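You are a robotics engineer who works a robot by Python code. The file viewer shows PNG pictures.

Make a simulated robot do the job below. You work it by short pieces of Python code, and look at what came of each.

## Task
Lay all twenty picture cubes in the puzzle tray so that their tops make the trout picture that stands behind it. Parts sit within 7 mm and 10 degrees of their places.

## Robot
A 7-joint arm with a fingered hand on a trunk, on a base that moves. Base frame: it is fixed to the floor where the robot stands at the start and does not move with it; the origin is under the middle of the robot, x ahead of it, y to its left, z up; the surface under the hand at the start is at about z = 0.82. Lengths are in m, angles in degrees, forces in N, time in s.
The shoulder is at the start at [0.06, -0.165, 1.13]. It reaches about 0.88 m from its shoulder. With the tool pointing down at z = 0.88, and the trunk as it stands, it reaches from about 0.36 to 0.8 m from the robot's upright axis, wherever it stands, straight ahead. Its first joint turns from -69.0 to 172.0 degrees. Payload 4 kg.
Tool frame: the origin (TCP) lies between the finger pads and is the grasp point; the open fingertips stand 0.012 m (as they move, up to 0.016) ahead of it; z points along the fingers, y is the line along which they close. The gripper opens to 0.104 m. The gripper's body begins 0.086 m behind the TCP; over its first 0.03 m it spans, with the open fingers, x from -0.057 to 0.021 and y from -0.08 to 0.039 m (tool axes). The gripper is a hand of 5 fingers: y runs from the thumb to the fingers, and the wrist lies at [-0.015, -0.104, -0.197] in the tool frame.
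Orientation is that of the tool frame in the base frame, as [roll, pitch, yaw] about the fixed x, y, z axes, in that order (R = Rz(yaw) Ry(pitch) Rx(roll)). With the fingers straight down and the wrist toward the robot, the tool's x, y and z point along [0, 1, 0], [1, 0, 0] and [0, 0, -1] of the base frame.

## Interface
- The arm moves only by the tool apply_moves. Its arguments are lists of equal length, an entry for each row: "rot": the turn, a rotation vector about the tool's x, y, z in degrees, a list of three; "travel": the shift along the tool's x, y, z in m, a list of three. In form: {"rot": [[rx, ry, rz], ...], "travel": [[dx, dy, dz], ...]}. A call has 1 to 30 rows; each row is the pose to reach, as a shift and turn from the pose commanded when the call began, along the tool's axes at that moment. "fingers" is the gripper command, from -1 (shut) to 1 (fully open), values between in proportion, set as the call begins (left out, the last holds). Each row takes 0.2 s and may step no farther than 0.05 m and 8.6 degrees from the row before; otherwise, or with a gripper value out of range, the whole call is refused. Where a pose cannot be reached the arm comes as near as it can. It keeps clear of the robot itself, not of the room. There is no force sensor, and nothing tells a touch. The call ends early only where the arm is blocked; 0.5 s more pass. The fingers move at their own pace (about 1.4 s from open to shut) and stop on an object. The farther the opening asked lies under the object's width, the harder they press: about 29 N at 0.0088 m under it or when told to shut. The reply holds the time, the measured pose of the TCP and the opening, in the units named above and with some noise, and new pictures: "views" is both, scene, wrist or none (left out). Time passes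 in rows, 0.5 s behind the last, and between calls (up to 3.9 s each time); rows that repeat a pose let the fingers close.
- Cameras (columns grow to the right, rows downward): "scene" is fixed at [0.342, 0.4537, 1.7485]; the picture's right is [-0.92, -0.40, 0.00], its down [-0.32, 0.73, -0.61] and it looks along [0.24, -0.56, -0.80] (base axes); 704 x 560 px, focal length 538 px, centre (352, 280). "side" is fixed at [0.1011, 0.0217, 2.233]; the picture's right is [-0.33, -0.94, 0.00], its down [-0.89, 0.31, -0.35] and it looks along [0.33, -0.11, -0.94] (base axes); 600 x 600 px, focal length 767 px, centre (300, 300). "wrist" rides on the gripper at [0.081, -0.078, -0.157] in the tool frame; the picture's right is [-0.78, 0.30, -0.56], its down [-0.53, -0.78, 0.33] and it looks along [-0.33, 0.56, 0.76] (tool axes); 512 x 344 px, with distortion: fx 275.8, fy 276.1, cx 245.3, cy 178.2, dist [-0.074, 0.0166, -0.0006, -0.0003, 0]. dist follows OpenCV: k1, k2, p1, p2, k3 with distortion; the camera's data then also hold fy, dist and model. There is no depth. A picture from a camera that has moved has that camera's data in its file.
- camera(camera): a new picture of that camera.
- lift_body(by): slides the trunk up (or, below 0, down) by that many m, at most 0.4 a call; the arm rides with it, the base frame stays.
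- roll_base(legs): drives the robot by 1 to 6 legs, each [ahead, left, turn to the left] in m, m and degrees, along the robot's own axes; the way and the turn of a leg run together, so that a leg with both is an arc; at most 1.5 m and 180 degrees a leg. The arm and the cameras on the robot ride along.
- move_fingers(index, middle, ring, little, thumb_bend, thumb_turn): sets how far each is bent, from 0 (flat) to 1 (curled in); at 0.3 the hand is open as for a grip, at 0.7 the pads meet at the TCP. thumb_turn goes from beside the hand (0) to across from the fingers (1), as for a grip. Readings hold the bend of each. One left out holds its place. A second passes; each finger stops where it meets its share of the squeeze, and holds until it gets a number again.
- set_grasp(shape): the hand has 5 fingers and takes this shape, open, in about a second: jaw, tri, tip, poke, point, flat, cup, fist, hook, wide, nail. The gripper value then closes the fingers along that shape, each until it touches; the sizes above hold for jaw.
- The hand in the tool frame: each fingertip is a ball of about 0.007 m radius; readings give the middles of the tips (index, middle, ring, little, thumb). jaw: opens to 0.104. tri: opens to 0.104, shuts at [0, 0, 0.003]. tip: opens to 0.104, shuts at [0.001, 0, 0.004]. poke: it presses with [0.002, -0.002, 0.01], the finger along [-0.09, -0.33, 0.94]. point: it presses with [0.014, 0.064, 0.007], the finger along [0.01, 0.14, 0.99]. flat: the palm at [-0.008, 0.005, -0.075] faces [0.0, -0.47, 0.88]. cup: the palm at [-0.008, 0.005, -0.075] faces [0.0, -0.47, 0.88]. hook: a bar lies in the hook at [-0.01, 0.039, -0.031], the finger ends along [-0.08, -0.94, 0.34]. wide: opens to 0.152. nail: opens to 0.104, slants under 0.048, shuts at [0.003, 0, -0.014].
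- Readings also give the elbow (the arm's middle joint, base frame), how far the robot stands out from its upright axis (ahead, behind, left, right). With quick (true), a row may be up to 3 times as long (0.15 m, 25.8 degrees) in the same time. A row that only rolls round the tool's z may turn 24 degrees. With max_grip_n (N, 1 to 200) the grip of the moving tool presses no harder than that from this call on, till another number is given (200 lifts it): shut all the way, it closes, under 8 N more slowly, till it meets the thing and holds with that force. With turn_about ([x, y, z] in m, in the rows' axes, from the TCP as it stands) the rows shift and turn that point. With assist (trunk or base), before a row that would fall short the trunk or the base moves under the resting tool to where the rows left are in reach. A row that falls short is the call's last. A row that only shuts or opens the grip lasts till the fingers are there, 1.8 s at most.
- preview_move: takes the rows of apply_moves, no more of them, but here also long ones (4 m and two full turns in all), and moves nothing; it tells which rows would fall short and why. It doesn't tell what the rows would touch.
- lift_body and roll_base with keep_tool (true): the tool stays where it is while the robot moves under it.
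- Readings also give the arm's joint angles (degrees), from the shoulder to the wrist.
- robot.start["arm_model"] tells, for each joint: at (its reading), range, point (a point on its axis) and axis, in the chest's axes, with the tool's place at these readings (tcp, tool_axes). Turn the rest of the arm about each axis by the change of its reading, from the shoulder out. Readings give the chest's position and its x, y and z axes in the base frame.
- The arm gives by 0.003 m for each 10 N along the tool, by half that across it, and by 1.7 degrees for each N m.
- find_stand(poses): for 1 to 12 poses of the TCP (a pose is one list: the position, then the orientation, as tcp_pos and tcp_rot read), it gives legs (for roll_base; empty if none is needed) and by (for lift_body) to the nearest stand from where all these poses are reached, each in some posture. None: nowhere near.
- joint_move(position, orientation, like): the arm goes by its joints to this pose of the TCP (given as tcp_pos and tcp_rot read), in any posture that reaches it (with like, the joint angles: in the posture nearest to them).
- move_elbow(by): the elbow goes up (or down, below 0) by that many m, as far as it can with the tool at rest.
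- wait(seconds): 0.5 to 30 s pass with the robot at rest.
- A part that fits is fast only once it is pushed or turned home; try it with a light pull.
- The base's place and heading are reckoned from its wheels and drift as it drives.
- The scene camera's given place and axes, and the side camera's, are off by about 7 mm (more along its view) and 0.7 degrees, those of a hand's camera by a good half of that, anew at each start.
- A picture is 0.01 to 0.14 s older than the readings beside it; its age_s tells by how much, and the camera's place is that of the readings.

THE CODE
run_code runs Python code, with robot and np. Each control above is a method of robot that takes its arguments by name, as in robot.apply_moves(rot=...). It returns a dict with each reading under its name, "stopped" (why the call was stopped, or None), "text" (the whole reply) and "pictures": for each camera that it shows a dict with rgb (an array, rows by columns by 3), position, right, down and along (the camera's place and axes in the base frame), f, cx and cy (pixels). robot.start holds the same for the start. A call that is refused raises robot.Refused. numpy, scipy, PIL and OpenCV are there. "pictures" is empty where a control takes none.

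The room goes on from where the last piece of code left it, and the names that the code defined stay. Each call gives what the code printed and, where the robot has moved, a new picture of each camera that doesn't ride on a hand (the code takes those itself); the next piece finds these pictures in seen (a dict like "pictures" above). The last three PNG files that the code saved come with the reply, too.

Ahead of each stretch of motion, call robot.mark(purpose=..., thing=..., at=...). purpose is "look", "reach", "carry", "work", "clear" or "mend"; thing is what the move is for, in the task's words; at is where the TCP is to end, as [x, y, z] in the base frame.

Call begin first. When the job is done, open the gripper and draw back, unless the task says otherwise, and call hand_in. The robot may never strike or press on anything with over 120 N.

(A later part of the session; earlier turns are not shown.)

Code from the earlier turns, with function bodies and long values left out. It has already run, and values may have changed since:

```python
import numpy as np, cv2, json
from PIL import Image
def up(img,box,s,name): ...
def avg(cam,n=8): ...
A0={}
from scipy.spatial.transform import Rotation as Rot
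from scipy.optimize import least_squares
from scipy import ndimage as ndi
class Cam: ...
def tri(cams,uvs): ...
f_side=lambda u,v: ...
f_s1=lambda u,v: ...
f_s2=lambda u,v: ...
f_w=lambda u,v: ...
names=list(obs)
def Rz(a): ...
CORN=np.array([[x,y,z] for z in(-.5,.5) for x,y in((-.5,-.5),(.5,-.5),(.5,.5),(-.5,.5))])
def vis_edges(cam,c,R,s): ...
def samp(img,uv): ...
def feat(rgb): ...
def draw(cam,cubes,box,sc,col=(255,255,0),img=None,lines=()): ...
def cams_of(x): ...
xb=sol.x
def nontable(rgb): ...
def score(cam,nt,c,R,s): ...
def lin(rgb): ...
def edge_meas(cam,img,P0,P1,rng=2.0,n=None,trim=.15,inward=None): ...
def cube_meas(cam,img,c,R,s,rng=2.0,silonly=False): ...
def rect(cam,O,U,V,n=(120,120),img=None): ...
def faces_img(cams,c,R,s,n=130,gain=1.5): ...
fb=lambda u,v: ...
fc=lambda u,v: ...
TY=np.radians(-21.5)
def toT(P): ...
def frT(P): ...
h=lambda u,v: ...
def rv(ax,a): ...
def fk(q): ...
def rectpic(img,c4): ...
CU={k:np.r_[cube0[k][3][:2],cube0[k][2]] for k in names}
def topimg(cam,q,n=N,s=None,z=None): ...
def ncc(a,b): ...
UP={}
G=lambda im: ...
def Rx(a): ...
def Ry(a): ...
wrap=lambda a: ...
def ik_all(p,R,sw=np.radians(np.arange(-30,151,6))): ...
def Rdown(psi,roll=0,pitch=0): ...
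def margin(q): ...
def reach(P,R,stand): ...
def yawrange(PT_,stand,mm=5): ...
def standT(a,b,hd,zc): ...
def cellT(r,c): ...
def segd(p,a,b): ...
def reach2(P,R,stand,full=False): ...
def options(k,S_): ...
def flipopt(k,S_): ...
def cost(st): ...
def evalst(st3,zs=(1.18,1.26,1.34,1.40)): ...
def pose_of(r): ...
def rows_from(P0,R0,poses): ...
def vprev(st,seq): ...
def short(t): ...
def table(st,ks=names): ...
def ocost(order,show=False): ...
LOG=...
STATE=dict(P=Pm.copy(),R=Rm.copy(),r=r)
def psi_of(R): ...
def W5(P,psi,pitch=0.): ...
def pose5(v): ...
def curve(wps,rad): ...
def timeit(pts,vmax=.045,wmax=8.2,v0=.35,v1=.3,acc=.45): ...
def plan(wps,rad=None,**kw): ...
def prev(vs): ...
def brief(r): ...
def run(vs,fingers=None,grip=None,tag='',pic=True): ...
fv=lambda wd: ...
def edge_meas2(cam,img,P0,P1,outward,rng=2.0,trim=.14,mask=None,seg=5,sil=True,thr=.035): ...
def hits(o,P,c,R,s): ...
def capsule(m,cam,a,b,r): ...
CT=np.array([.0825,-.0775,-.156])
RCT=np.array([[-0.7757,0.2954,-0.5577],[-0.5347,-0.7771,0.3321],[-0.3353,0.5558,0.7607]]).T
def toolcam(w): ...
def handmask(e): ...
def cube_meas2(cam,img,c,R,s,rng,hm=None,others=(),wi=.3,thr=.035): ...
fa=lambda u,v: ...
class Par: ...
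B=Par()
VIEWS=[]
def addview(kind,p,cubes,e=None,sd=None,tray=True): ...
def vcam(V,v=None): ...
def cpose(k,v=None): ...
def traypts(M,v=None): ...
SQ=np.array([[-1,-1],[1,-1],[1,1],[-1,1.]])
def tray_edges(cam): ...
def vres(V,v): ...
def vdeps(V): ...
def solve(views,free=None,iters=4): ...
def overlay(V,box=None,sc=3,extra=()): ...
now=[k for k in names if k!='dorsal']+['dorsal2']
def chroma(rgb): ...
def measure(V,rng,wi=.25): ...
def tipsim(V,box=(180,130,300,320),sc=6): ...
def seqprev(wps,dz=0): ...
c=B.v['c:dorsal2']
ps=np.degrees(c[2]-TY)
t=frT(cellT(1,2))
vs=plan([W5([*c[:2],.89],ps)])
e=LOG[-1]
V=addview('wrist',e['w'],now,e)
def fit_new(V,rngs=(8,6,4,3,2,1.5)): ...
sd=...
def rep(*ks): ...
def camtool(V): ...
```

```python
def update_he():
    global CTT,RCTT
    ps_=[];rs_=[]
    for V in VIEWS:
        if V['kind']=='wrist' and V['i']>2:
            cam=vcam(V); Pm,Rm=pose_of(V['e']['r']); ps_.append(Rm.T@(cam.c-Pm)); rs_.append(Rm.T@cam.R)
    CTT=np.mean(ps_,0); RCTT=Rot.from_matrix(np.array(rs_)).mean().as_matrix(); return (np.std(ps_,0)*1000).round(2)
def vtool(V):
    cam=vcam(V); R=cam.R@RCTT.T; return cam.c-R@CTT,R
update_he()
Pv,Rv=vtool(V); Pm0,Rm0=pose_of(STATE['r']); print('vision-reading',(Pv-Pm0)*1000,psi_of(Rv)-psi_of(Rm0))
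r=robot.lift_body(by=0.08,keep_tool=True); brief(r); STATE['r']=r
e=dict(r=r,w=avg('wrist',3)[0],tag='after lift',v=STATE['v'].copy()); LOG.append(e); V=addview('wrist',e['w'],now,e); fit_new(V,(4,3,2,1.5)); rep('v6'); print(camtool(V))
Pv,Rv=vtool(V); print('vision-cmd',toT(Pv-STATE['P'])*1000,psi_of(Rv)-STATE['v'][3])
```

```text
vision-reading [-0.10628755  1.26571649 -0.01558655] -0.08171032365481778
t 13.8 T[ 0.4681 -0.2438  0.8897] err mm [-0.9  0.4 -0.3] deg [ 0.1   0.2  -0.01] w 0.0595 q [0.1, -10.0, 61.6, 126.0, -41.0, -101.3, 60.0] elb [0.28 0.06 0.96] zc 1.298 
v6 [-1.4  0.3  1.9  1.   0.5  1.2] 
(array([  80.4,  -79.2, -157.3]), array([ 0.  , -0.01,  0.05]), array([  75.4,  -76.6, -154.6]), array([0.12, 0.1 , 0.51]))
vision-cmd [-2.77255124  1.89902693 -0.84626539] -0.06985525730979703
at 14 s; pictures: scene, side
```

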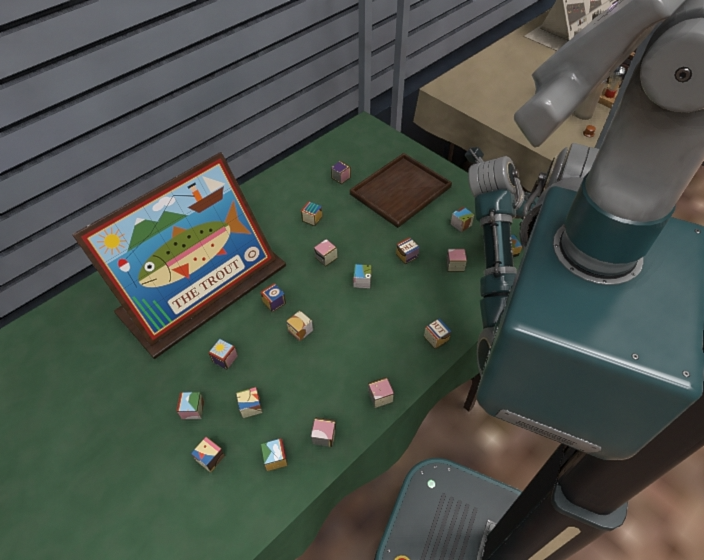

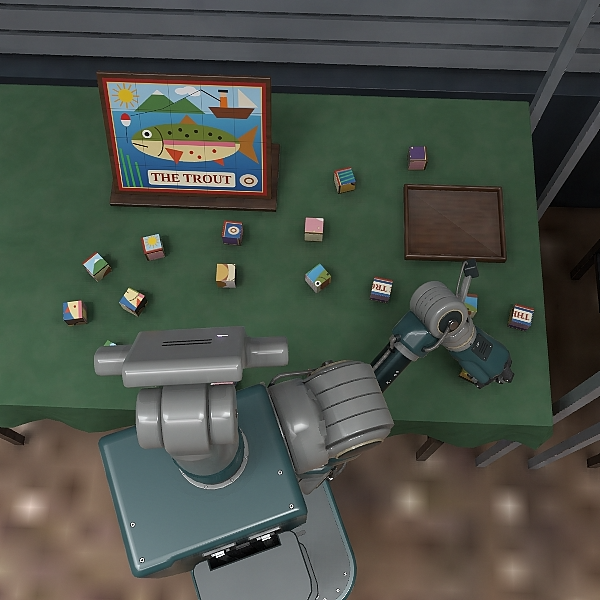

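```python
def blend(e):
    Pm,Rm=pose_of(e['r']); c0=Cam(e['w']); U_,_,V_=np.linalg.svd(c0.R+Rm@RCT); R=U_@V_
    return dict(e['w'],position=(c0.c+Pm+Rm@CT)/2,right=R[:,0],down=R[:,1],along=R[:,2])
for V_ in VIEWS[2:]:
    old=vcam(V_); V_['p']=blend(V_['e']); n=Cam(V_['p']); B.v[f"v{V_['i']}"][:]=np.r_[n.R.T@(old.c-n.c),Rot.from_matrix(n.R.T@old.R).as_rotvec()]-B.v['he']
    if V_['i']>2: B.pri[f"v{V_['i']}"]=(np.zeros(6),np.array([.0009]*3+[.0017]*3))
for V_ in VIEWS: measure(V_,1.5)
sd=solve(VIEWS); print(update_he(),CTT); rep('he','z0','s','c:dorsal2','v3','v4','v5','v6')
def offs(V):
    Pv,Rv=vtool(V); v=V['e']['v']; return np.r_[Pv-v[:3],(psi_of(Rv)-v[3]+180)%360-180,0]
def ztop(): return B.v['z0'][0]+B.v['s'][0]
c=B.v['c:dorsal2']; off=offs(V); print(off)
g=W5([*c[:2],ztop()-.006],np.degrees(c[2]-TY))-off
r=run(plan([g],vmax=.02),tag='at grasp'); e1=LOG[-1]
r=run([g],fingers=-1,grip=10,tag='closed'); e2=LOG[-1]; print(r['text'])
Image.fromarray(np.hstack([draw(toolcam(e['w']),[],(130,120,310,320),4) for e in(e1,e2)])).save('a.png')
```

```text
[0.83 0.54 0.23] [ 0.07697412 -0.07601497 -0.15559734]
he [4.6 1.6 3.2 2.  1.5 7.1] [1.7 1.2 2.3 2.  1.8 2.4]
z0 [819.2] [3.2]
s [35.4] [0.1]
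c:dorsal2 [  345.9  -402.  -2389.9] [0.6 0.6 6.6]
v3 [-0.   0.3 -0.3 -0.1 -0.6 -0.2] [0.8 0.8 0.7 1.3 1.4 1.2]
v4 [ 0.2 -0.8  0.3 -1.2 -0.2 -1.9] [0.7 0.7 0.6 1.2 1.3 1.1]
v5 [ 0.4  0.1 -0.7  1.1  0.7  1.9] [0.6 0.6 0.6 1.3 1.5 1.2]
v6 [-0.1  0.4  0.8  0.6  0.4  1. ] [0.6 0.6 0.6 1.3 1.5 1.2]
[-0.00140358  0.00184254 -0.00045106 -0.0418185   0.        ]
t 15.1 T[ 0.471  -0.2484  0.8497] err mm [-0.1  0.1  0.7] deg [-0.    0.1   0.31] w 0.0595 q [-8.9, -6.6, 54.7, 119.5, -33.9, -100.9, 73.4] elb [0.24 0.02 0.96] zc 1.3005 
t 17.0 T[ 0.471  -0.2485  0.8498] err mm [-0.1  0.   0.8] deg [-0.    0.1   0.31] w 0.031 q [-8.9, -6.6, 54.8, 119.5, -33.9, -100.9, 73.3] elb [0.24 0.02 0.96] zc 1.3005 
t: 17.0
tcp_pos: [0.3472, -0.4038, 0.8498]
tcp_rot: [-180.0, -0.1, -47.2]
gripper_width: 0.031
shape: tri
bend: [0.59, 0.59, 0.98, 0.99, 0.57, 1.0]
fingertips: [[0.0073, 0.0204, 0.004], [-0.0075, 0.0205, 0.0035], [-0.0248, -0.0066, -0.0601], [-0.036, -0.0086, -0.066], [-0.0003, -0.0254, 0.0027]]
joint angles: [-8.9, -6.6, 54.8, 119.5, -33.9, -100.9, 73.3]
elbow: [0.2319, -0.0695, 0.9607]
joints allow a turn about the tool's z of: [190.0, -320.0]
trunk travel left (down, up): [-0.795, 0.115]
robot x, y, heading: [0.2157, 0.0724, -0.1]
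stands out: [0.263, 0.24, 0.24, 0.524]
chest position: [0.2134, 0.0722, 1.3005]
chest axes: [[1.0, -0.002, -0.0003], [0.002, 1.0, 0.0024], [0.0003, -0.0025, 1.0]]
at 17 s; pictures: scene, side, a.png
```

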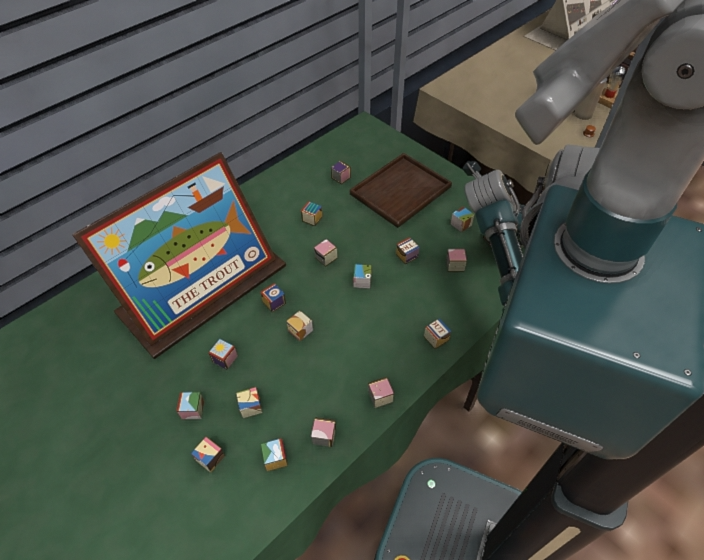

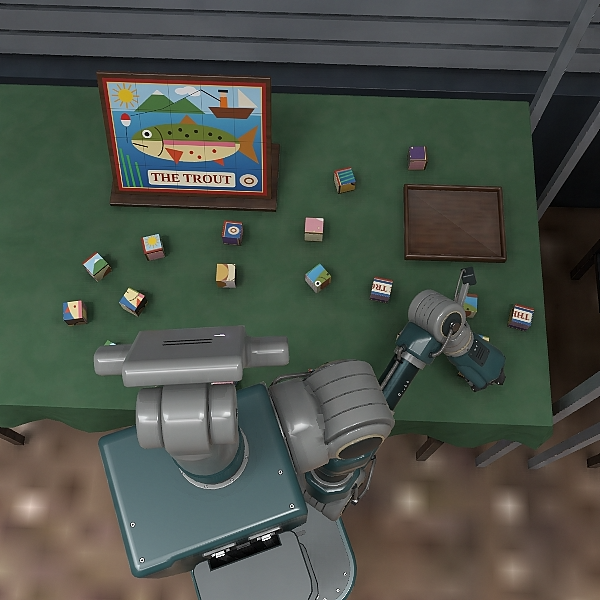

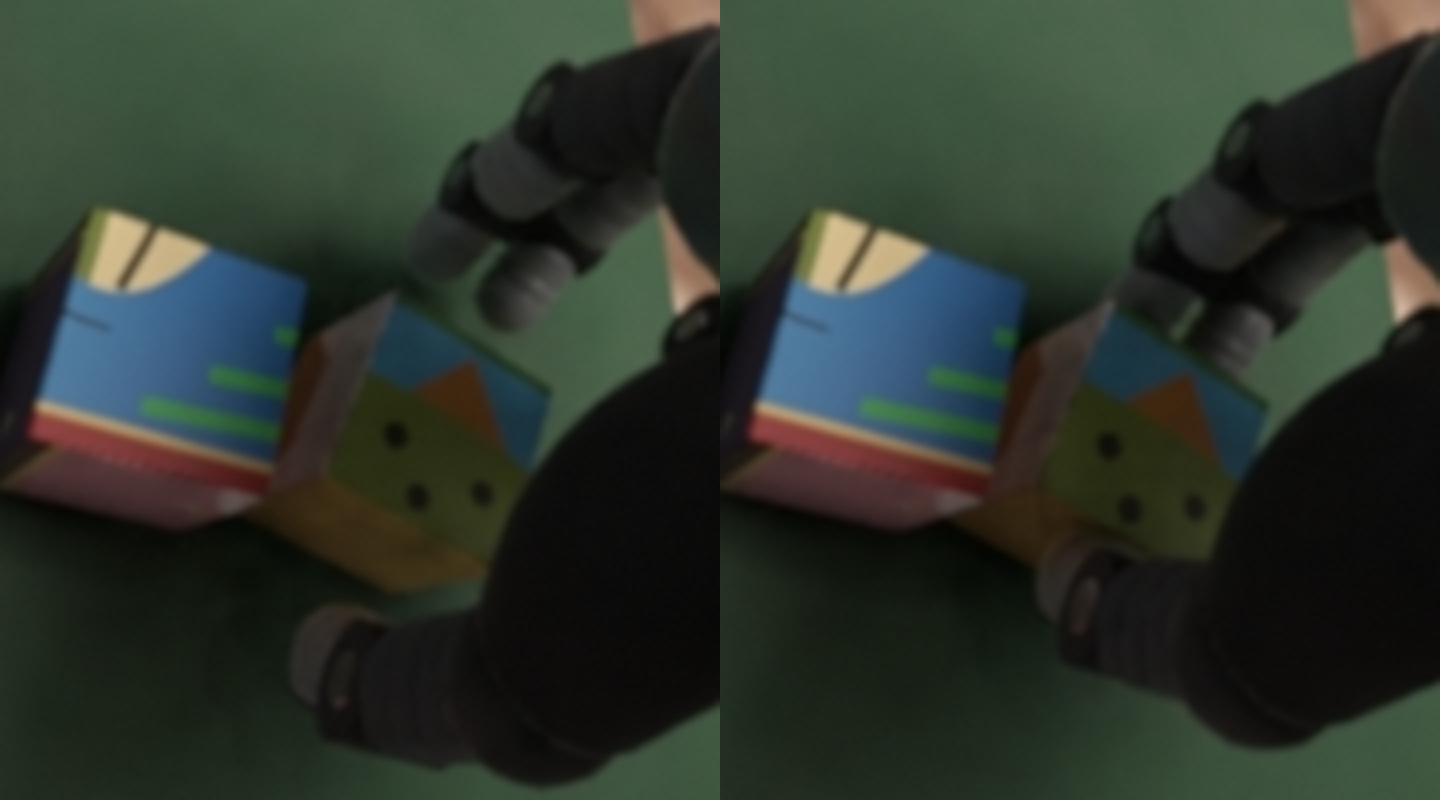

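```python
def cellP(r,c,pa=.0370,pb=.0370):
    t=B.v['tray']; return t[:2]+Rz(t[2])[:2,:2]@np.array([(1.5-r)*pa,(2-c)*pb])
def traypsi(): return np.degrees(B.v['tray'][2]-TY)
def carry_path(tgt,zc=.915,up0=.75,dn0=.6):
    v=STATE['v']; a=v.copy(); a[2]=zc; b=tgt.copy(); b[2]=max(zc,tgt[2]+.005)
    d=max(np.linalg.norm(b[:2]-a[:2]),abs(b[3]-a[3])/8.2*.045,1e-3); f=min(.45,.05/d)
    return plan([a,b,tgt],[(1-up0*.6,f),(f,dn0)])
for e in(e1,e2): V=addview('wrist',blend(e),[k for k in now if k!='dorsal2' or e is e1],e); fit_new(V,(3,2,1.5))
rep('v7','v8')
p=cellP(1,2); robot.mark(purpose='carry',thing='picture cube with the back fin',at=[float(p[0]),float(p[1]),0.854])
vs=carry_path(W5([*p,.876],traypsi())); print(len(vs),prev(vs)); print(np.array([np.r_[toT(v[:3]),v[3]] for v in vs]).round(3))
r=run(vs,tag='tray hover dorsal'); e=LOG[-1]; print(r['fingertips'])
now=[k for k in now if k!='dorsal2']
V=addview('wrist',blend(e),now,e)
def gain(im,g=None):
    g=g or 200/np.percentile(im,99); return np.clip(255*((im*g)/255.)**.8,0,255).astype(np.uint8)
Image.fromarray(gain(overlay(V))).save('a.png')
```

```text
v7 [0.7 0.3 0.6 0.4 0.7 0.1] 
v8 [0.9 0.3 0.3 0.9 0.  0.5] 
17 every row is in reach
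[[ 4.71000e-01 -2.49000e-01  8.74000e-01 -1.15391e+02]
 [ 4.82000e-01 -2.48000e-01  9.11000e-01 -1.11510e+02]
 [ 5.05000e-01 -2.46000e-01  9.15000e-01 -1.03481e+02]
 [ 5.27000e-01 -2.44000e-01  9.15000e-01 -9.54520e+01]
 [ 5.50000e-01 -2.42000e-01  9.15000e-01 -8.74230e+01]
 [ 5.72000e-01 -2.41000e-01  9.15000e-01 -7.93940e+01]
 [ 5.95000e-01 -2.39000e-01  9.15000e-01 -7.13650e+01]
 [ 6.17000e-01 -2.37000e-01  9.15000e-01 -6.33360e+01]
 [ 6.40000e-01 -2.36000e-01  9.15000e-01 -5.53070e+01]
 [ 6.63000e-01 -2.34000e-01  9.15000e-01 -4.72780e+01]
 [ 6.85000e-01 -2.32000e-01  9.15000e-01 -3.92490e+01]
 [ 7.08000e-01 -2.30000e-01  9.15000e-01 -3.12200e+01]
 [ 7.30000e-01 -2.29000e-01  9.15000e-01 -2.31910e+01]
 [ 7.53000e-01 -2.27000e-01  9.15000e-01 -1.51620e+01]
 [ 7.76000e-01 -2.25000e-01  9.15000e-01 -7.13300e+00]
 [ 7.95000e-01 -2.24000e-01  8.99000e-01 -8.90000e-02]
 [ 7.96000e-01 -2.24000e-01  8.76000e-01  1.75000e-01]]
t 20.9 T[ 0.7961 -0.2218  0.8762] err mm [-0.   1.8  0.2] deg [ 0.1  -0.1  -0.12] w 0.0285 q [-2.8, 39.7, 28.3, 82.1, 40.0, -61.8, -6.7] elb [ 0.37 -0.19  1.04] zc 1.3001 
[[0.0093, 0.0211, 0.0037], [-0.0096, 0.0206, 0.0037], [-0.0251, -0.0056, -0.0663], [-0.0368, -0.0054, -0.0712], [-0.0003, -0.0254, 0.0027]]
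at 21 s; pictures: scene, side, a.png
```

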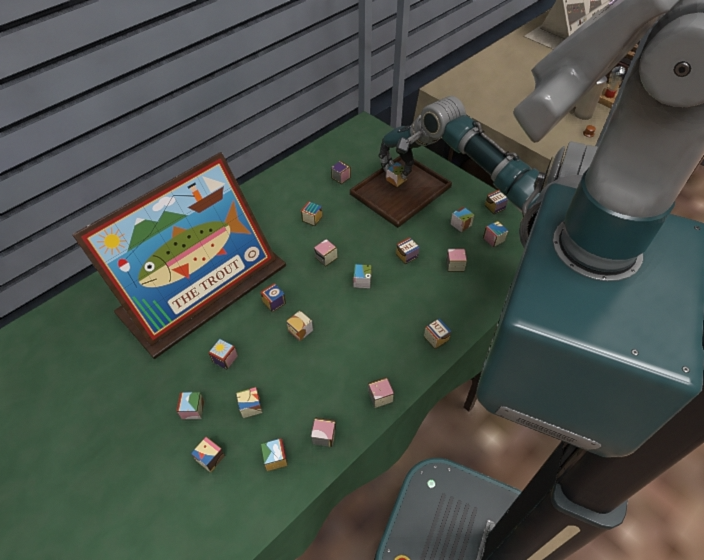

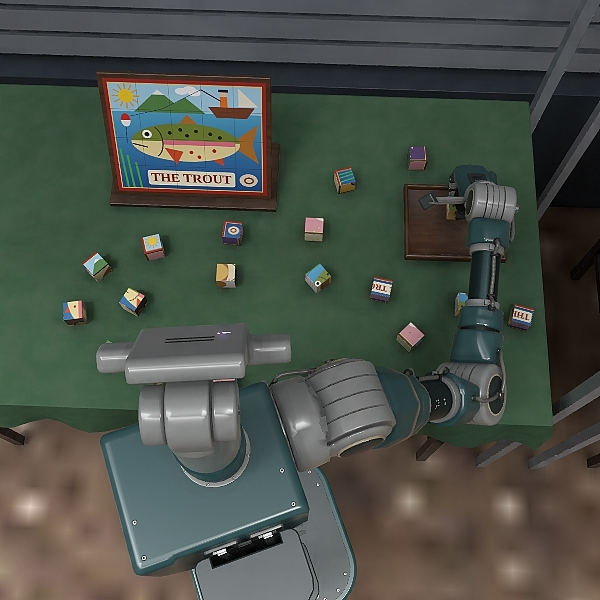

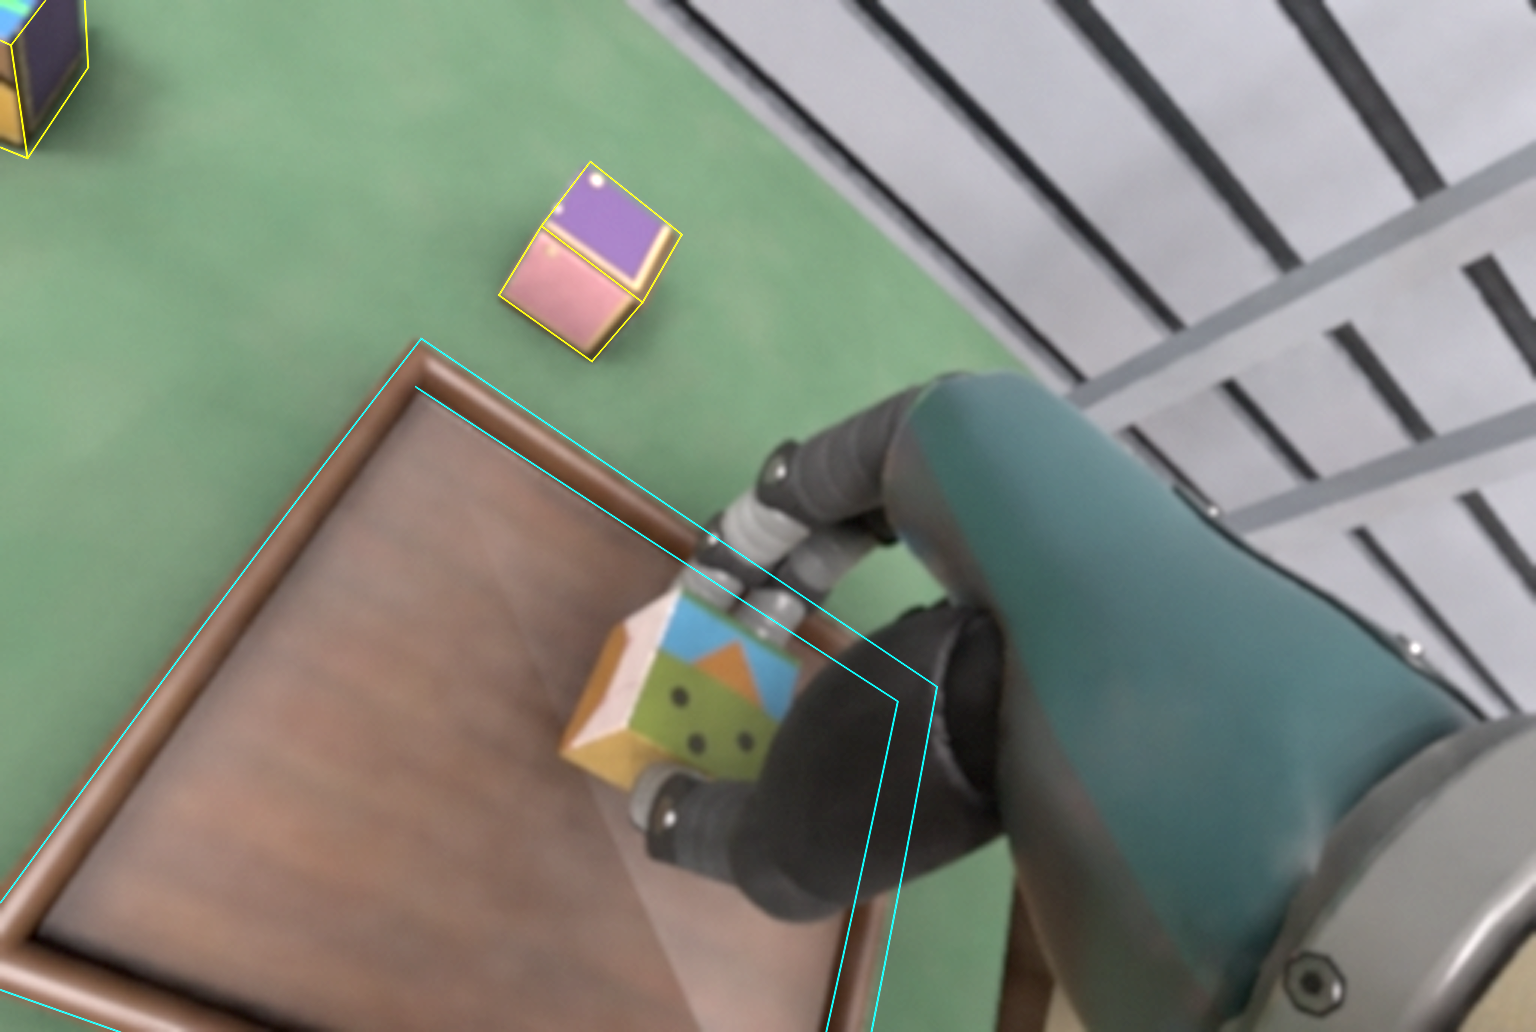

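```python
Pv,Rv=vtool(V); held=(Pv+Rv@np.array([0,-.0025,.0115]),Rv,.035); V['extra']=[held]
B.v['td'][:]=[.147,.184,.004,.163,.199,.016]
for g in(5,4,3,2,1.5,1.5):
    for V_ in VIEWS: measure(V_,g if V_ is V else min(g,2))
    sd=solve(VIEWS,iters=2)
print(update_he(),CTT); rep('he','z0','s','tray','td','v9')
Image.fromarray(gain(overlay(V,(0,100,310,344),5))).save('a.png')
cam=vcam(V); t=B.v['tray']; Rt=Rz(t[2])
O=np.r_[t[:2],B.v['z0'][0]+B.v['td'][2]]+Rt@[.1,.12,0]
im=rect(cam,O,Rt@[0,-.24,0],Rt@[-.2,0,0],(1440,1200)); Image.fromarray(gain(im)).save('b.png')
```

```text
[1.21 0.53 0.28] [ 0.07542561 -0.07610897 -0.15531956]
he [ 5.2  2.2  3.8  4.2 -0.6  6. ] [1.7 1.1 2.3 1.6 1.5 2.1]
z0 [818.6] [3.1]
s [35.4] [0.1]
tray [ 642.5 -494.2 -371.2] [0.8 0.8 3.4]
td [146.1 181.9   6.5 165.1 202.   15.5] [1.6 1.2 1.2 0.9 0.9 1.1]
v9 [ 0.6 -0.  -0.2  1.1  0.7 -1.8] [0.6 0.6 0.6 1.7 1.8 1.6]
at 21 s; pictures: a.png, b.png
```

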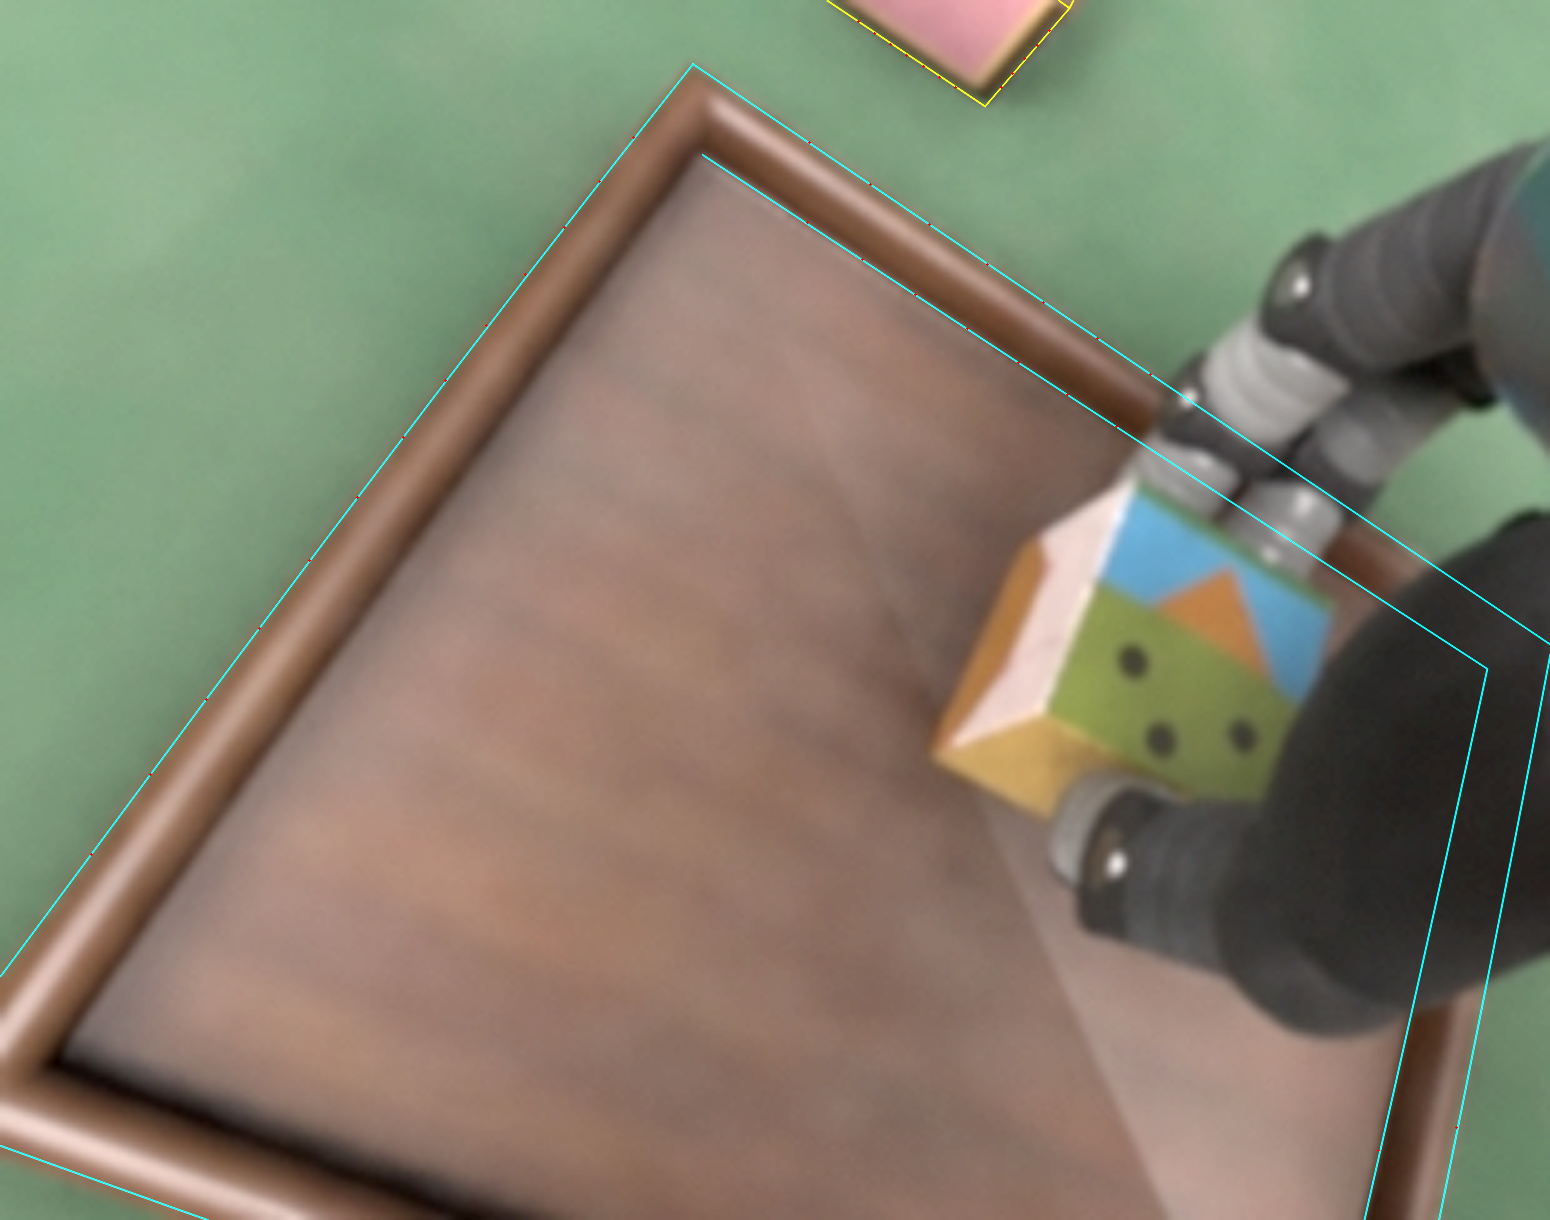

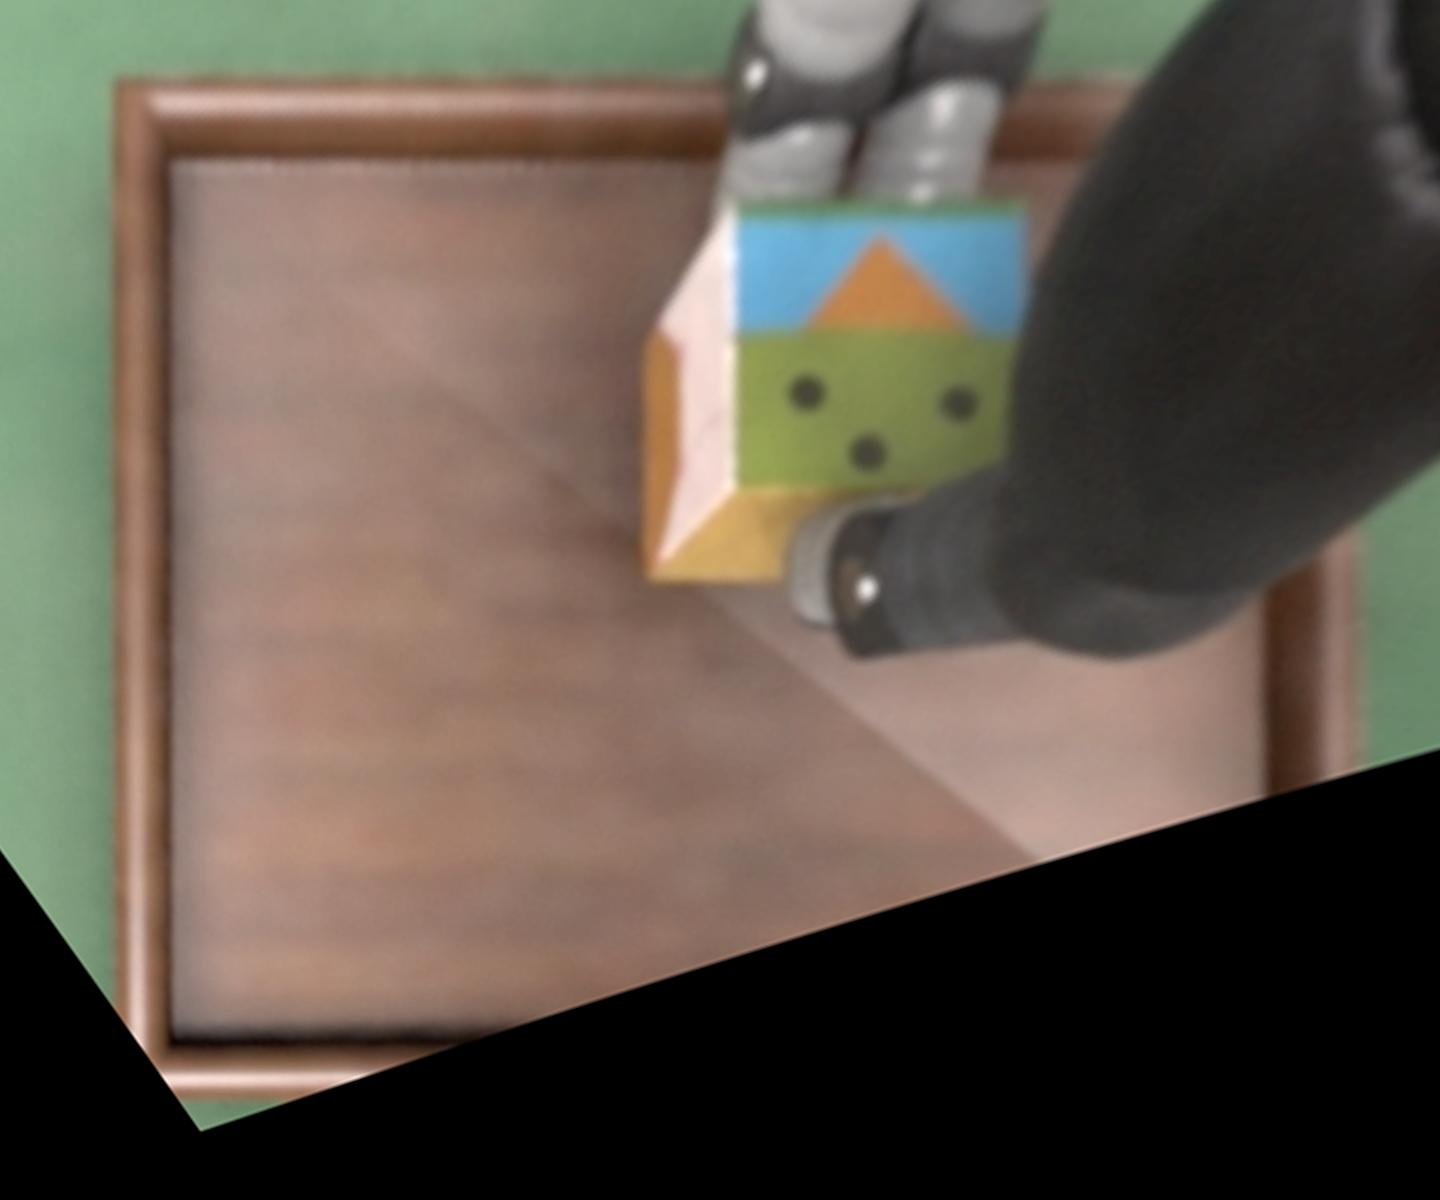

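```python
import copy
GAM=1.0
def edge_meas2(cam,img,P0,P1,outward,rng=2.0,trim=.14,mask=None,seg=5,sil=True,thr=.035,pol=0):
    a,b=cam.proj(P0),cam.proj(P1); L=np.linalg.norm(b-a)
    if not np.isfinite(L) or L<5 or L>900: return []
    n=int(np.clip(L/seg,2,20)); out=[]; H,W=img.shape[:2]; ts=np.linspace(trim,1-trim,n+1); ss=np.arange(-rng-1,rng+1.01,.25); sg=ss[2:-2]
    for t0,t1 in zip(ts[:-1],ts[1:]):
        tt=np.linspace(t0,t1,5); P=P0+tt[:,None]*(P1-P0); pts=cam.proj(P); d=pts[-1]-pts[0]; d/=np.linalg.norm(d); nn=np.array([d[1],-d[0]])
        if np.dot(nn,pts[2]-outward)<0: nn=-nn
        if pts.min()<4 or pts[:,0].max()>W-5 or pts[:,1].max()>H-5: continue
        if mask is not None and mask(P,pts): continue
        pr=samp(img,pts[:,None,:]+ss[None,:,None]*nn).mean(0)
        if img.shape[2]==3:
            m=pr.mean()+.02; pr=(pr/m)**GAM/GAM*min(.4,m*3)
        dd=pr[4:]-pr[:-4]; g=np.linalg.norm(dd,axis=-1)
        if pol: g=g*(dd.sum(-1)*pol>0)
        g=ndi.gaussian_filter1d(g,1.2)
        loc=[i for i in range(1,len(g)-1) if g[i]>=g[i-1] and g[i]>=g[i+1] and g[i]>thr]
        if not loc: continue
        if sil: gm=max(g[i] for i in loc); i=[i for i in loc if g[i]>.35*gm][-1]
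        else: i=max(loc,key=lambda i:g[i]*np.exp(-.5*(sg[i]/rng)**2))
        den=g[i-1]-2*g[i]+g[i+1]; off=sg[i]+(.125*(g[i-1]-g[i+1])/den if den<0 else 0)
        out.append(((t0+t1)/2,pts[2]+off*nn,nn,min(1,g[i]/(2.5*thr))))
    return out
def tray_edges(cam):
    t=B.v['tray']; out=[]
    for i in range(4):
        a,b=SQ[i],SQ[(i+1)%4]; n=Rz(t[2])@np.r_[(a+b)/2,0]
        for kind in range(3):
            P=traypts(np.array([np.r_[a,kind],np.r_[b,kind]])); d=cam.c-P.mean(0); f=d@n/d[2]
            if (kind==0 and f<-.12) or (kind==1 and f>.12) or (kind==2 and f<-.02): out.append((a,b,kind,P))
    return out
def measure(V,rng,wi=.25):
    cam=vcam(V); V['meas']=[]; cp={k:cpose(k) for k in V['cubes']}; ex=V.get('extra',[])
    if 'chr' not in V: V['chr']=chroma(V['p']['rgb'])
    for k,(c,R,s) in cp.items():
        oth=[o for k2,o in cp.items() if k2!=k and np.linalg.norm(o[0]-c)<.12]+ex
        M=cube_meas2(cam,V['img'],c,R,s,rng,V['hm'],oth,wi if V['kind']=='wrist' else 0)
        if len(M)>3: V['meas'].append((k,M))
    if V['tray']:
        M=[]; ctr=cam.proj(np.r_[B.v['tray'][:2],.825])
        def mask(P3,pts):
            q=(P3-cam.c)@cam.R
            if q[:,2].min()<.03 or (np.hypot(q[:,0],q[:,1])/q[:,2]).max()>1.25: return True
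            if V['hm'] is not None and samp(V['hm'].astype(np.float32),pts).max()>.1: return True
            return any(hits(cam.c,P3,c2,R2,s2+.004).any() for c2,R2,s2 in list(cp.values())+ex)
        for a,b,kind,P in tray_edges(cam):
            for t,uv,nn,w_ in edge_meas2(cam,V['chr'] if kind==2 else V['img'],P[0],P[1],ctr,min(rng,2.5) if kind==0 else rng,trim=.06,mask=mask,seg=9,sil=False,thr=.02 if kind<2 else .01,pol=[-1,0,-1][kind]):
                M.append(np.r_[a+t*(b-a),kind,uv,nn,w_*[.8,.6,.6][kind]])
        if len(M)>3: V['meas'].append(('tray',np.array(M)))
sv=copy.deepcopy(B.v)
for GAM in(2.2,1.0):
    B.v=copy.deepcopy(sv)
    for g in(2,2,1.5):
        for V_ in VIEWS: measure(V_,g)
        sd=solve(VIEWS,iters=2)
    print(GAM,[round(float(np.median(np.abs(vres(V_,B.v)))),2) for V_ in VIEWS],[len(vres(V_,B.v)) for V_ in VIEWS]); rep('s','td','tray','z0','he')
# edge profile, dark table to bright cube top
cam=vcam(VIEWS[4]); c,R,s=cpose('pinkB'); P=c+CORN@R.T*s
for e_,sil in vis_edges(cam,c,R,s):
    if sil and e_[0]>=4:
        pts=cam.proj(np.linspace(P[e_[0]],P[e_[1]],20)[6:12]); d=pts[-1]-pts[0]; d/=np.linalg.norm(d); nn=np.array([d[1],-d[0]])
        if pts.min()>5: print(e_,(samp(VIEWS[4]['img'],pts[:,None]+np.arange(-5,5.1,1)[None,:,None]*nn).mean(0)[:,0]*255).round())
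```

```text
2.2 [0.35, 0.35, 0.36, 0.41, 0.4, 0.32, 0.34, 0.34, 0.38, 0.29] [359, 311, 247, 207, 235, 206, 203, 235, 194, 99]
s [34.9] [0.1]
td [146.1 181.    6.1 165.9 202.3  14.9] [1.2 0.9 0.9 0.8 0.9 1. ]
tray [ 641.9 -493.9 -372.3] [0.7 0.8 3.2]
z0 [819.6] [3.1]
he [ 5.5  2.1  3.5  3.7 -0.7  6. ] [1.7 1.1 2.3 1.6 1.4 2.1]
1.0 [0.31, 0.33, 0.44, 0.5, 0.46, 0.31, 0.25, 0.32, 0.3, 0.27] [363, 318, 259, 214, 245, 212, 208, 240, 197, 99]
s [35.5] [0.1]
td [145.8 181.7   6.7 165.1 202.3  15.5] [1.2 0.9 0.9 0.8 0.9 1. ]
tray [ 642.5 -494.2 -371.2] [0.8 0.8 3.2]
z0 [818.6] [3.1]
he [ 5.2  2.1  3.6  3.9 -0.4  6.1] [1.7 1.1 2.3 1.6 1.4 2. ]
(4, 5) [ 61.  61.  62.  66.  87. 129. 174. 199. 206. 207. 207.]
at 21 s; pictures: none, as the robot has not moved
```

```python
update_he()
TM=np.zeros((344,512),np.uint8)
cv2.fillPoly(TM,[np.int32(np.array([(875,470),(900,390),(990,360),(1060,385),(1536,690),(1536,1032),(990,1032),(985,850),(830,950),(735,930),(640,880),(618,790),(650,750),(700,758),(745,765),(775,700),(815,650),(880,600),(880,560)])/3)],1); TM=TM>0
def tcam(w): return Cam(dict(w,position=CTT,right=RCTT[:,0],down=RCTT[:,1],along=RCTT[:,2]))
def hpose(h): return h[:3],Rot.from_rotvec(h[3:]).as_matrix()
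RF=np.array([[0,1,0],[1,0,0],[0,0,-1.]])   # cube axes (z up) in the tool frame
def fit_held(w,h0,sd,hm=TM,rngs=(5,4,3,2,1.5,1.5),others=(),R0=RF,s=None,init=None):
    cam=tcam(w); img=lin(w['rgb']); h=np.array(h0 if init is None else init,float); s=s or B.v['s'][0]
    for g in rngs:
        c,R=hpose(h); M=cube_meas2(cam,img,c,R@R0,s,g,hm,others,wi=.7,thr=.025)
        def f(h):
            c,R=hpose(h); return np.r_[((cam.proj(c+M[:,:3]@(R@R0).T*s)-M[:,3:5])*M[:,5:7]).sum(1)*M[:,7]/.3,(h-h0)/sd]
        so=least_squares(f,h,loss='soft_l1',x_scale=[.001]*3+[.01]*3); h=so.x
    c,R=hpose(h); box=(160,170,290,290); im=draw(cam,[(c,R@R0,s)],box,6)
    for uv in M[:,3:5]: cv2.circle(im,tuple(np.int32(((uv-box[:2]+.5)*6-.5).round())),2,(255,0,0),-1)
    cov=np.sqrt(np.diag(np.linalg.inv(so.jac.T@so.jac)))
    print('held mm',(h[:3]*1000).round(2),'deg',np.degrees(h[3:]).round(2),'sd',(cov[:3]*1000).round(2),np.degrees(cov[3:]).round(2),'n',len(M),'res',np.median(np.abs(so.fun[:-6])).round(2))
    return h,gain(im)
def in_tool(V,k):
    Pv,Rv=vtool(V); c,R,s=cpose(k); Rr=Rv.T@R
    j=max(range(4),key=lambda j:np.trace(Rr@Rz(j*np.pi/2)@RF.T)); return np.r_[Rv.T@(c-Pv),Rot.from_matrix(Rr@Rz(j*np.pi/2)@RF.T).as_rotvec()]
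h0=in_tool(VIEWS[7],'dorsal2'); print(h0[:3]*1000,np.degrees(h0[3:]))
SDH=np.array([.003,.003,.0005,.02,.02,.05])
h1,i1=fit_held(e1['w'],h0,SDH,hm=VIEWS[7]['hm'])
h2,i2=fit_held(e2['w'],h0+[0,-.0025,0,0,0,0],SDH); h3,i3=fit_held(LOG[-1]['w'],h0+[0,-.0025,0,0,0,0],SDH)
h4,_=fit_held(LOG[-1]['w'],h0+[0,-.0025,0,0,0,0],SDH*[1,1,20,3,3,1])
Image.fromarray(np.hstack([i2,i3])).save('a.png')
```

```text
[-0.68645029  0.08641639 13.04428308] [ 0.00414719 -0.12228683  0.07975302]
held mm [-0.71  0.19 13.15] deg [0.1  1.21 0.28] sd [0.15 0.14 0.32] [0.24 0.29 0.29] n 53 res 0.36
held mm [-0.22 -2.52 12.12] deg [-0.14  0.49  1.65] sd [0.29 0.39 0.83] [0.57 0.3  0.38] n 36 res 0.5
held mm [-0.49 -2.99 12.78] deg [ 1.32 -0.02  0.23] sd [0.17 0.23 0.48] [0.43 0.2  0.31] n 40 res 0.41
held mm [-0.34 -3.17 12.33] deg [ 1.25 -0.08  0.28] sd [0.26 0.35 0.76] [0.52 0.22 0.31] n 40 res 0.37
at 21 s; pictures: a.png
```

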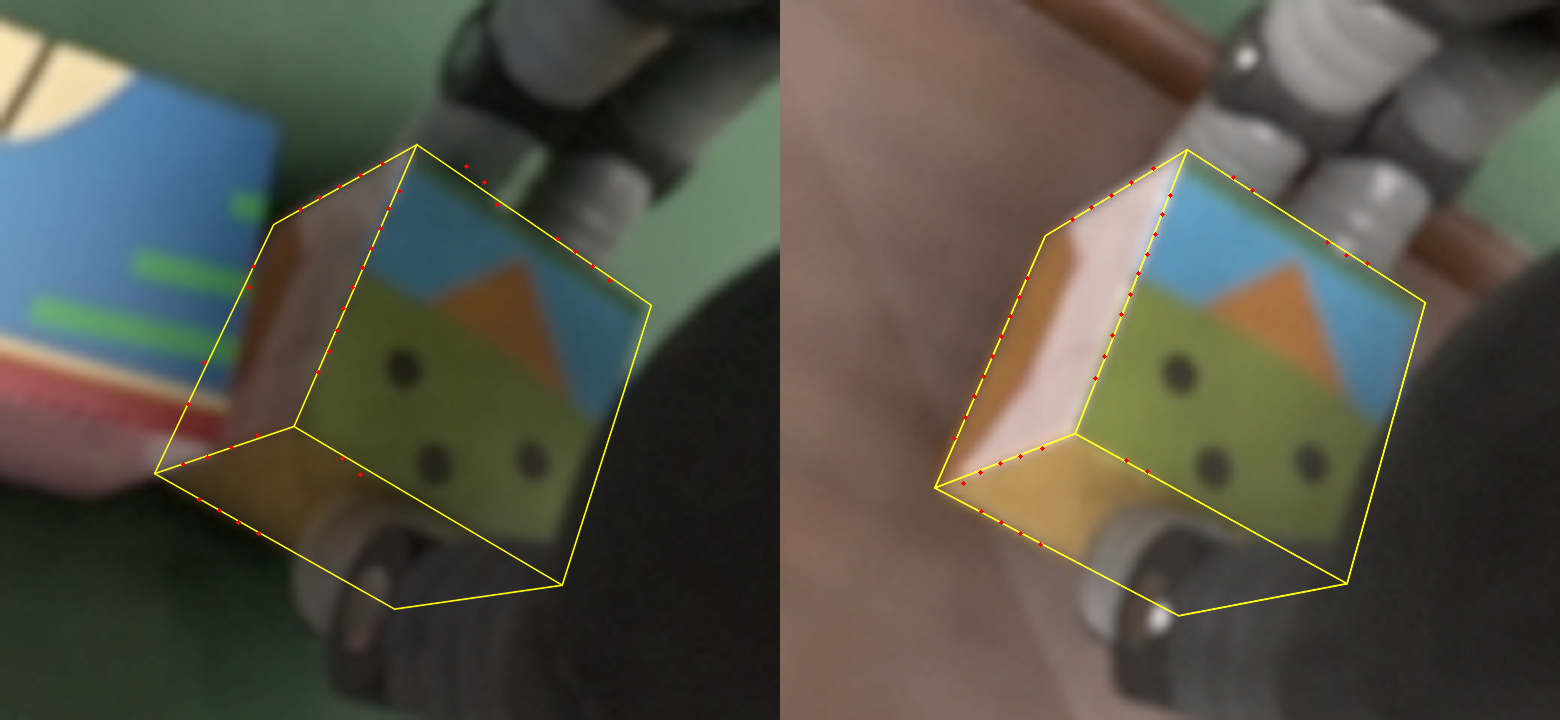

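```python
TM=np.zeros((344,512),np.uint8)
cv2.fillPoly(TM,[np.int32(np.array([(875,470),(900,390),(990,360),(1060,385),(1536,690),(1536,1032),(990,1032),(985,850),(830,950),(735,930),(640,880),(620,790),(650,752),(700,760),(752,770),(768,735),(790,692),(820,658),(880,610),(880,560)])/3)],1); TM=TM>0
def W5(P,psi,pitch=0.,roll=0.): return np.array([P[0],P[1],P[2],psi,pitch,roll],float)
def pose5(v): return v[:3].copy(),Rdown(np.radians(v[3])+TY,pitch=np.radians(v[4]),roll=np.radians(v[5]))
def v_of(P,R,near=0):
    a=Rot.from_matrix(Rdown(TY).T@R).as_euler('ZYX',degrees=True); ps=-a[0]; ps+=360*np.round((near-ps)/360); return W5(P,ps,a[1],a[2])
STATE['v']=np.r_[STATE['v'][:5],0]
for e in LOG:
    if 'v' in e and len(e['v'])==5: e['v']=np.r_[e['v'],0]
print(v_of(*pose5(W5([1,2,3],100,20,5)),100))
def timeit(pts,vmax=.045,wmax=8.2,v0=.35,v1=.3,acc=.45):
    d=np.diff(pts,axis=0); ds=np.maximum(np.linalg.norm(d[:,:3],axis=1)/vmax,np.linalg.norm(d[:,3:],axis=1)/wmax); s=np.r_[0,np.cumsum(ds)]; L=s[-1]
    if L<1e-9: return [pts[-1]]
    g=np.linspace(0,L,400); v=np.minimum(1,np.minimum(np.sqrt(v0**2+2*acc*g),np.sqrt(v1**2+2*acc*(L-g)))); T=np.r_[0,np.cumsum(np.diff(g)/((v[1:]+v[:-1])/2))]
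    n=max(1,int(np.ceil(T[-1]))); sg=np.interp(np.arange(1,n+1)/n*T[-1],T,g); keep=np.r_[True,ds>1e-12]
    return [np.array([np.interp(x,s[keep],pts[keep,j]) for j in range(6)]) for x in sg]
def cmd_for(V,P,R):
    """commanded 6-vector that brings the seen tool to pose P,R"""
    Pv,Rv=vtool(V); v=V['e']['v']; Pc,Rc=pose5(v); return v_of(P-Pv+Pc,R@Rv.T@Rc,v[3])
def zfloor(): return B.v['z0'][0]+B.v['td'][2]
def tool_for(h,xy,z,psi,tilt=1.0):
    """tool pose that puts the held cube's bottom middle at xy,z"""
    hh=h.copy(); c,Rh=hpose(hh); bot=c+Rh@[0,0,B.v['s'][0]/2]; hh[3:5]*=tilt
    R=Rdown(np.radians(psi)+TY)@hpose(hh)[1].T; return np.r_[xy,z]-R@bot,R
PA,PB=.0365,.0364
def cellP(r,c):
    t=B.v['tray']; return t[:2]+Rz(t[2])[:2,:2]@np.array([(1.5-r)*PA,(2-c)*PB])
def inTray(xy): t=B.v['tray']; return (np.asarray(xy)[:2]-t[:2])@Rz(t[2])[:2,:2]
h3,_=fit_held(LOG[-1]['w'],h0+[0,-.0025,0,0,0,0],SDH)
g=cmd_for(V,*tool_for(h3,cellP(1,2),zfloor()+.004,traypsi(),tilt=0)); print(g-STATE['v'])
vs=plan([g],vmax=.012); r=run(vs+[g],fingers=-1,grip=4,tag='low hover dorsal'); e=LOG[-1]; print(r['fingertips'])
h5,i5=fit_held(e['w'],h3,SDH)
def tray_view(e,cubes,h=None,rngs=(4,3,2,1.5,1.5)):
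    V=addview('wrist',blend(e),cubes,e,sd=[.0009]*3+[.0017]*3)
    if h is not None:
        Pv,Rv=vtool(V); c,R=hpose(h); V['extra']=[(Pv+Rv@c,Rv@R,.036)]
    fit_new(V,rngs); return V
def held_world(V,h):
    Pv,Rv=vtool(V); c,R=hpose(h); b=Pv+Rv@(c+R@[0,0,B.v['s'][0]/2]); return b,psi_of(Rv@R)
V=tray_view(e,now,h5); b,ps_=held_world(V,h5); print('bottom in tray',inTray(b)*1000,(b[2]-zfloor())*1000,ps_-traypsi()); rep(f"v{V['i']}")
Image.fromarray(i5).save('a.png')
```

```text
[  1.   2.   3. 100.  20.   5.]
held mm [-0.49 -2.99 12.78] deg [ 1.32 -0.02  0.23] sd [0.17 0.23 0.48] [0.43 0.2  0.31] n 40 res 0.41
[ 0.00299905 -0.00286434 -0.01707828  0.10106125  0.14781464 -0.08134173]
t 22.5 T[ 0.7999 -0.2244  0.8585] err mm [-0.   0.8 -0.4] deg [ 0.18 -0.15 -0.02] w 0.0295 q [-1.9, 39.1, 27.3, 79.0, 40.0, -59.3, -8.2] elb [ 0.38 -0.19  1.04] zc 1.3001 
[[0.0079, 0.0213, 0.004], [-0.0076, 0.0211, 0.0046], [-0.0249, -0.0051, -0.0636], [-0.0366, -0.0052, -0.0696], [0.0002, -0.0257, 0.0029]]
held mm [ 0.13 -3.59 12.04] deg [-0.49  1.24  1.18] sd [0.25 0.35 0.74] [0.61 0.22 0.32] n 39 res 0.3
bottom in tray [17.74802474  1.6818779 ] 3.890702201614915 -1.0148552243448514
v10 [-0.2 -0.2 -0.3  2.7 -0.6 -1.3]
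at 23 s; pictures: scene, side, a.png
```

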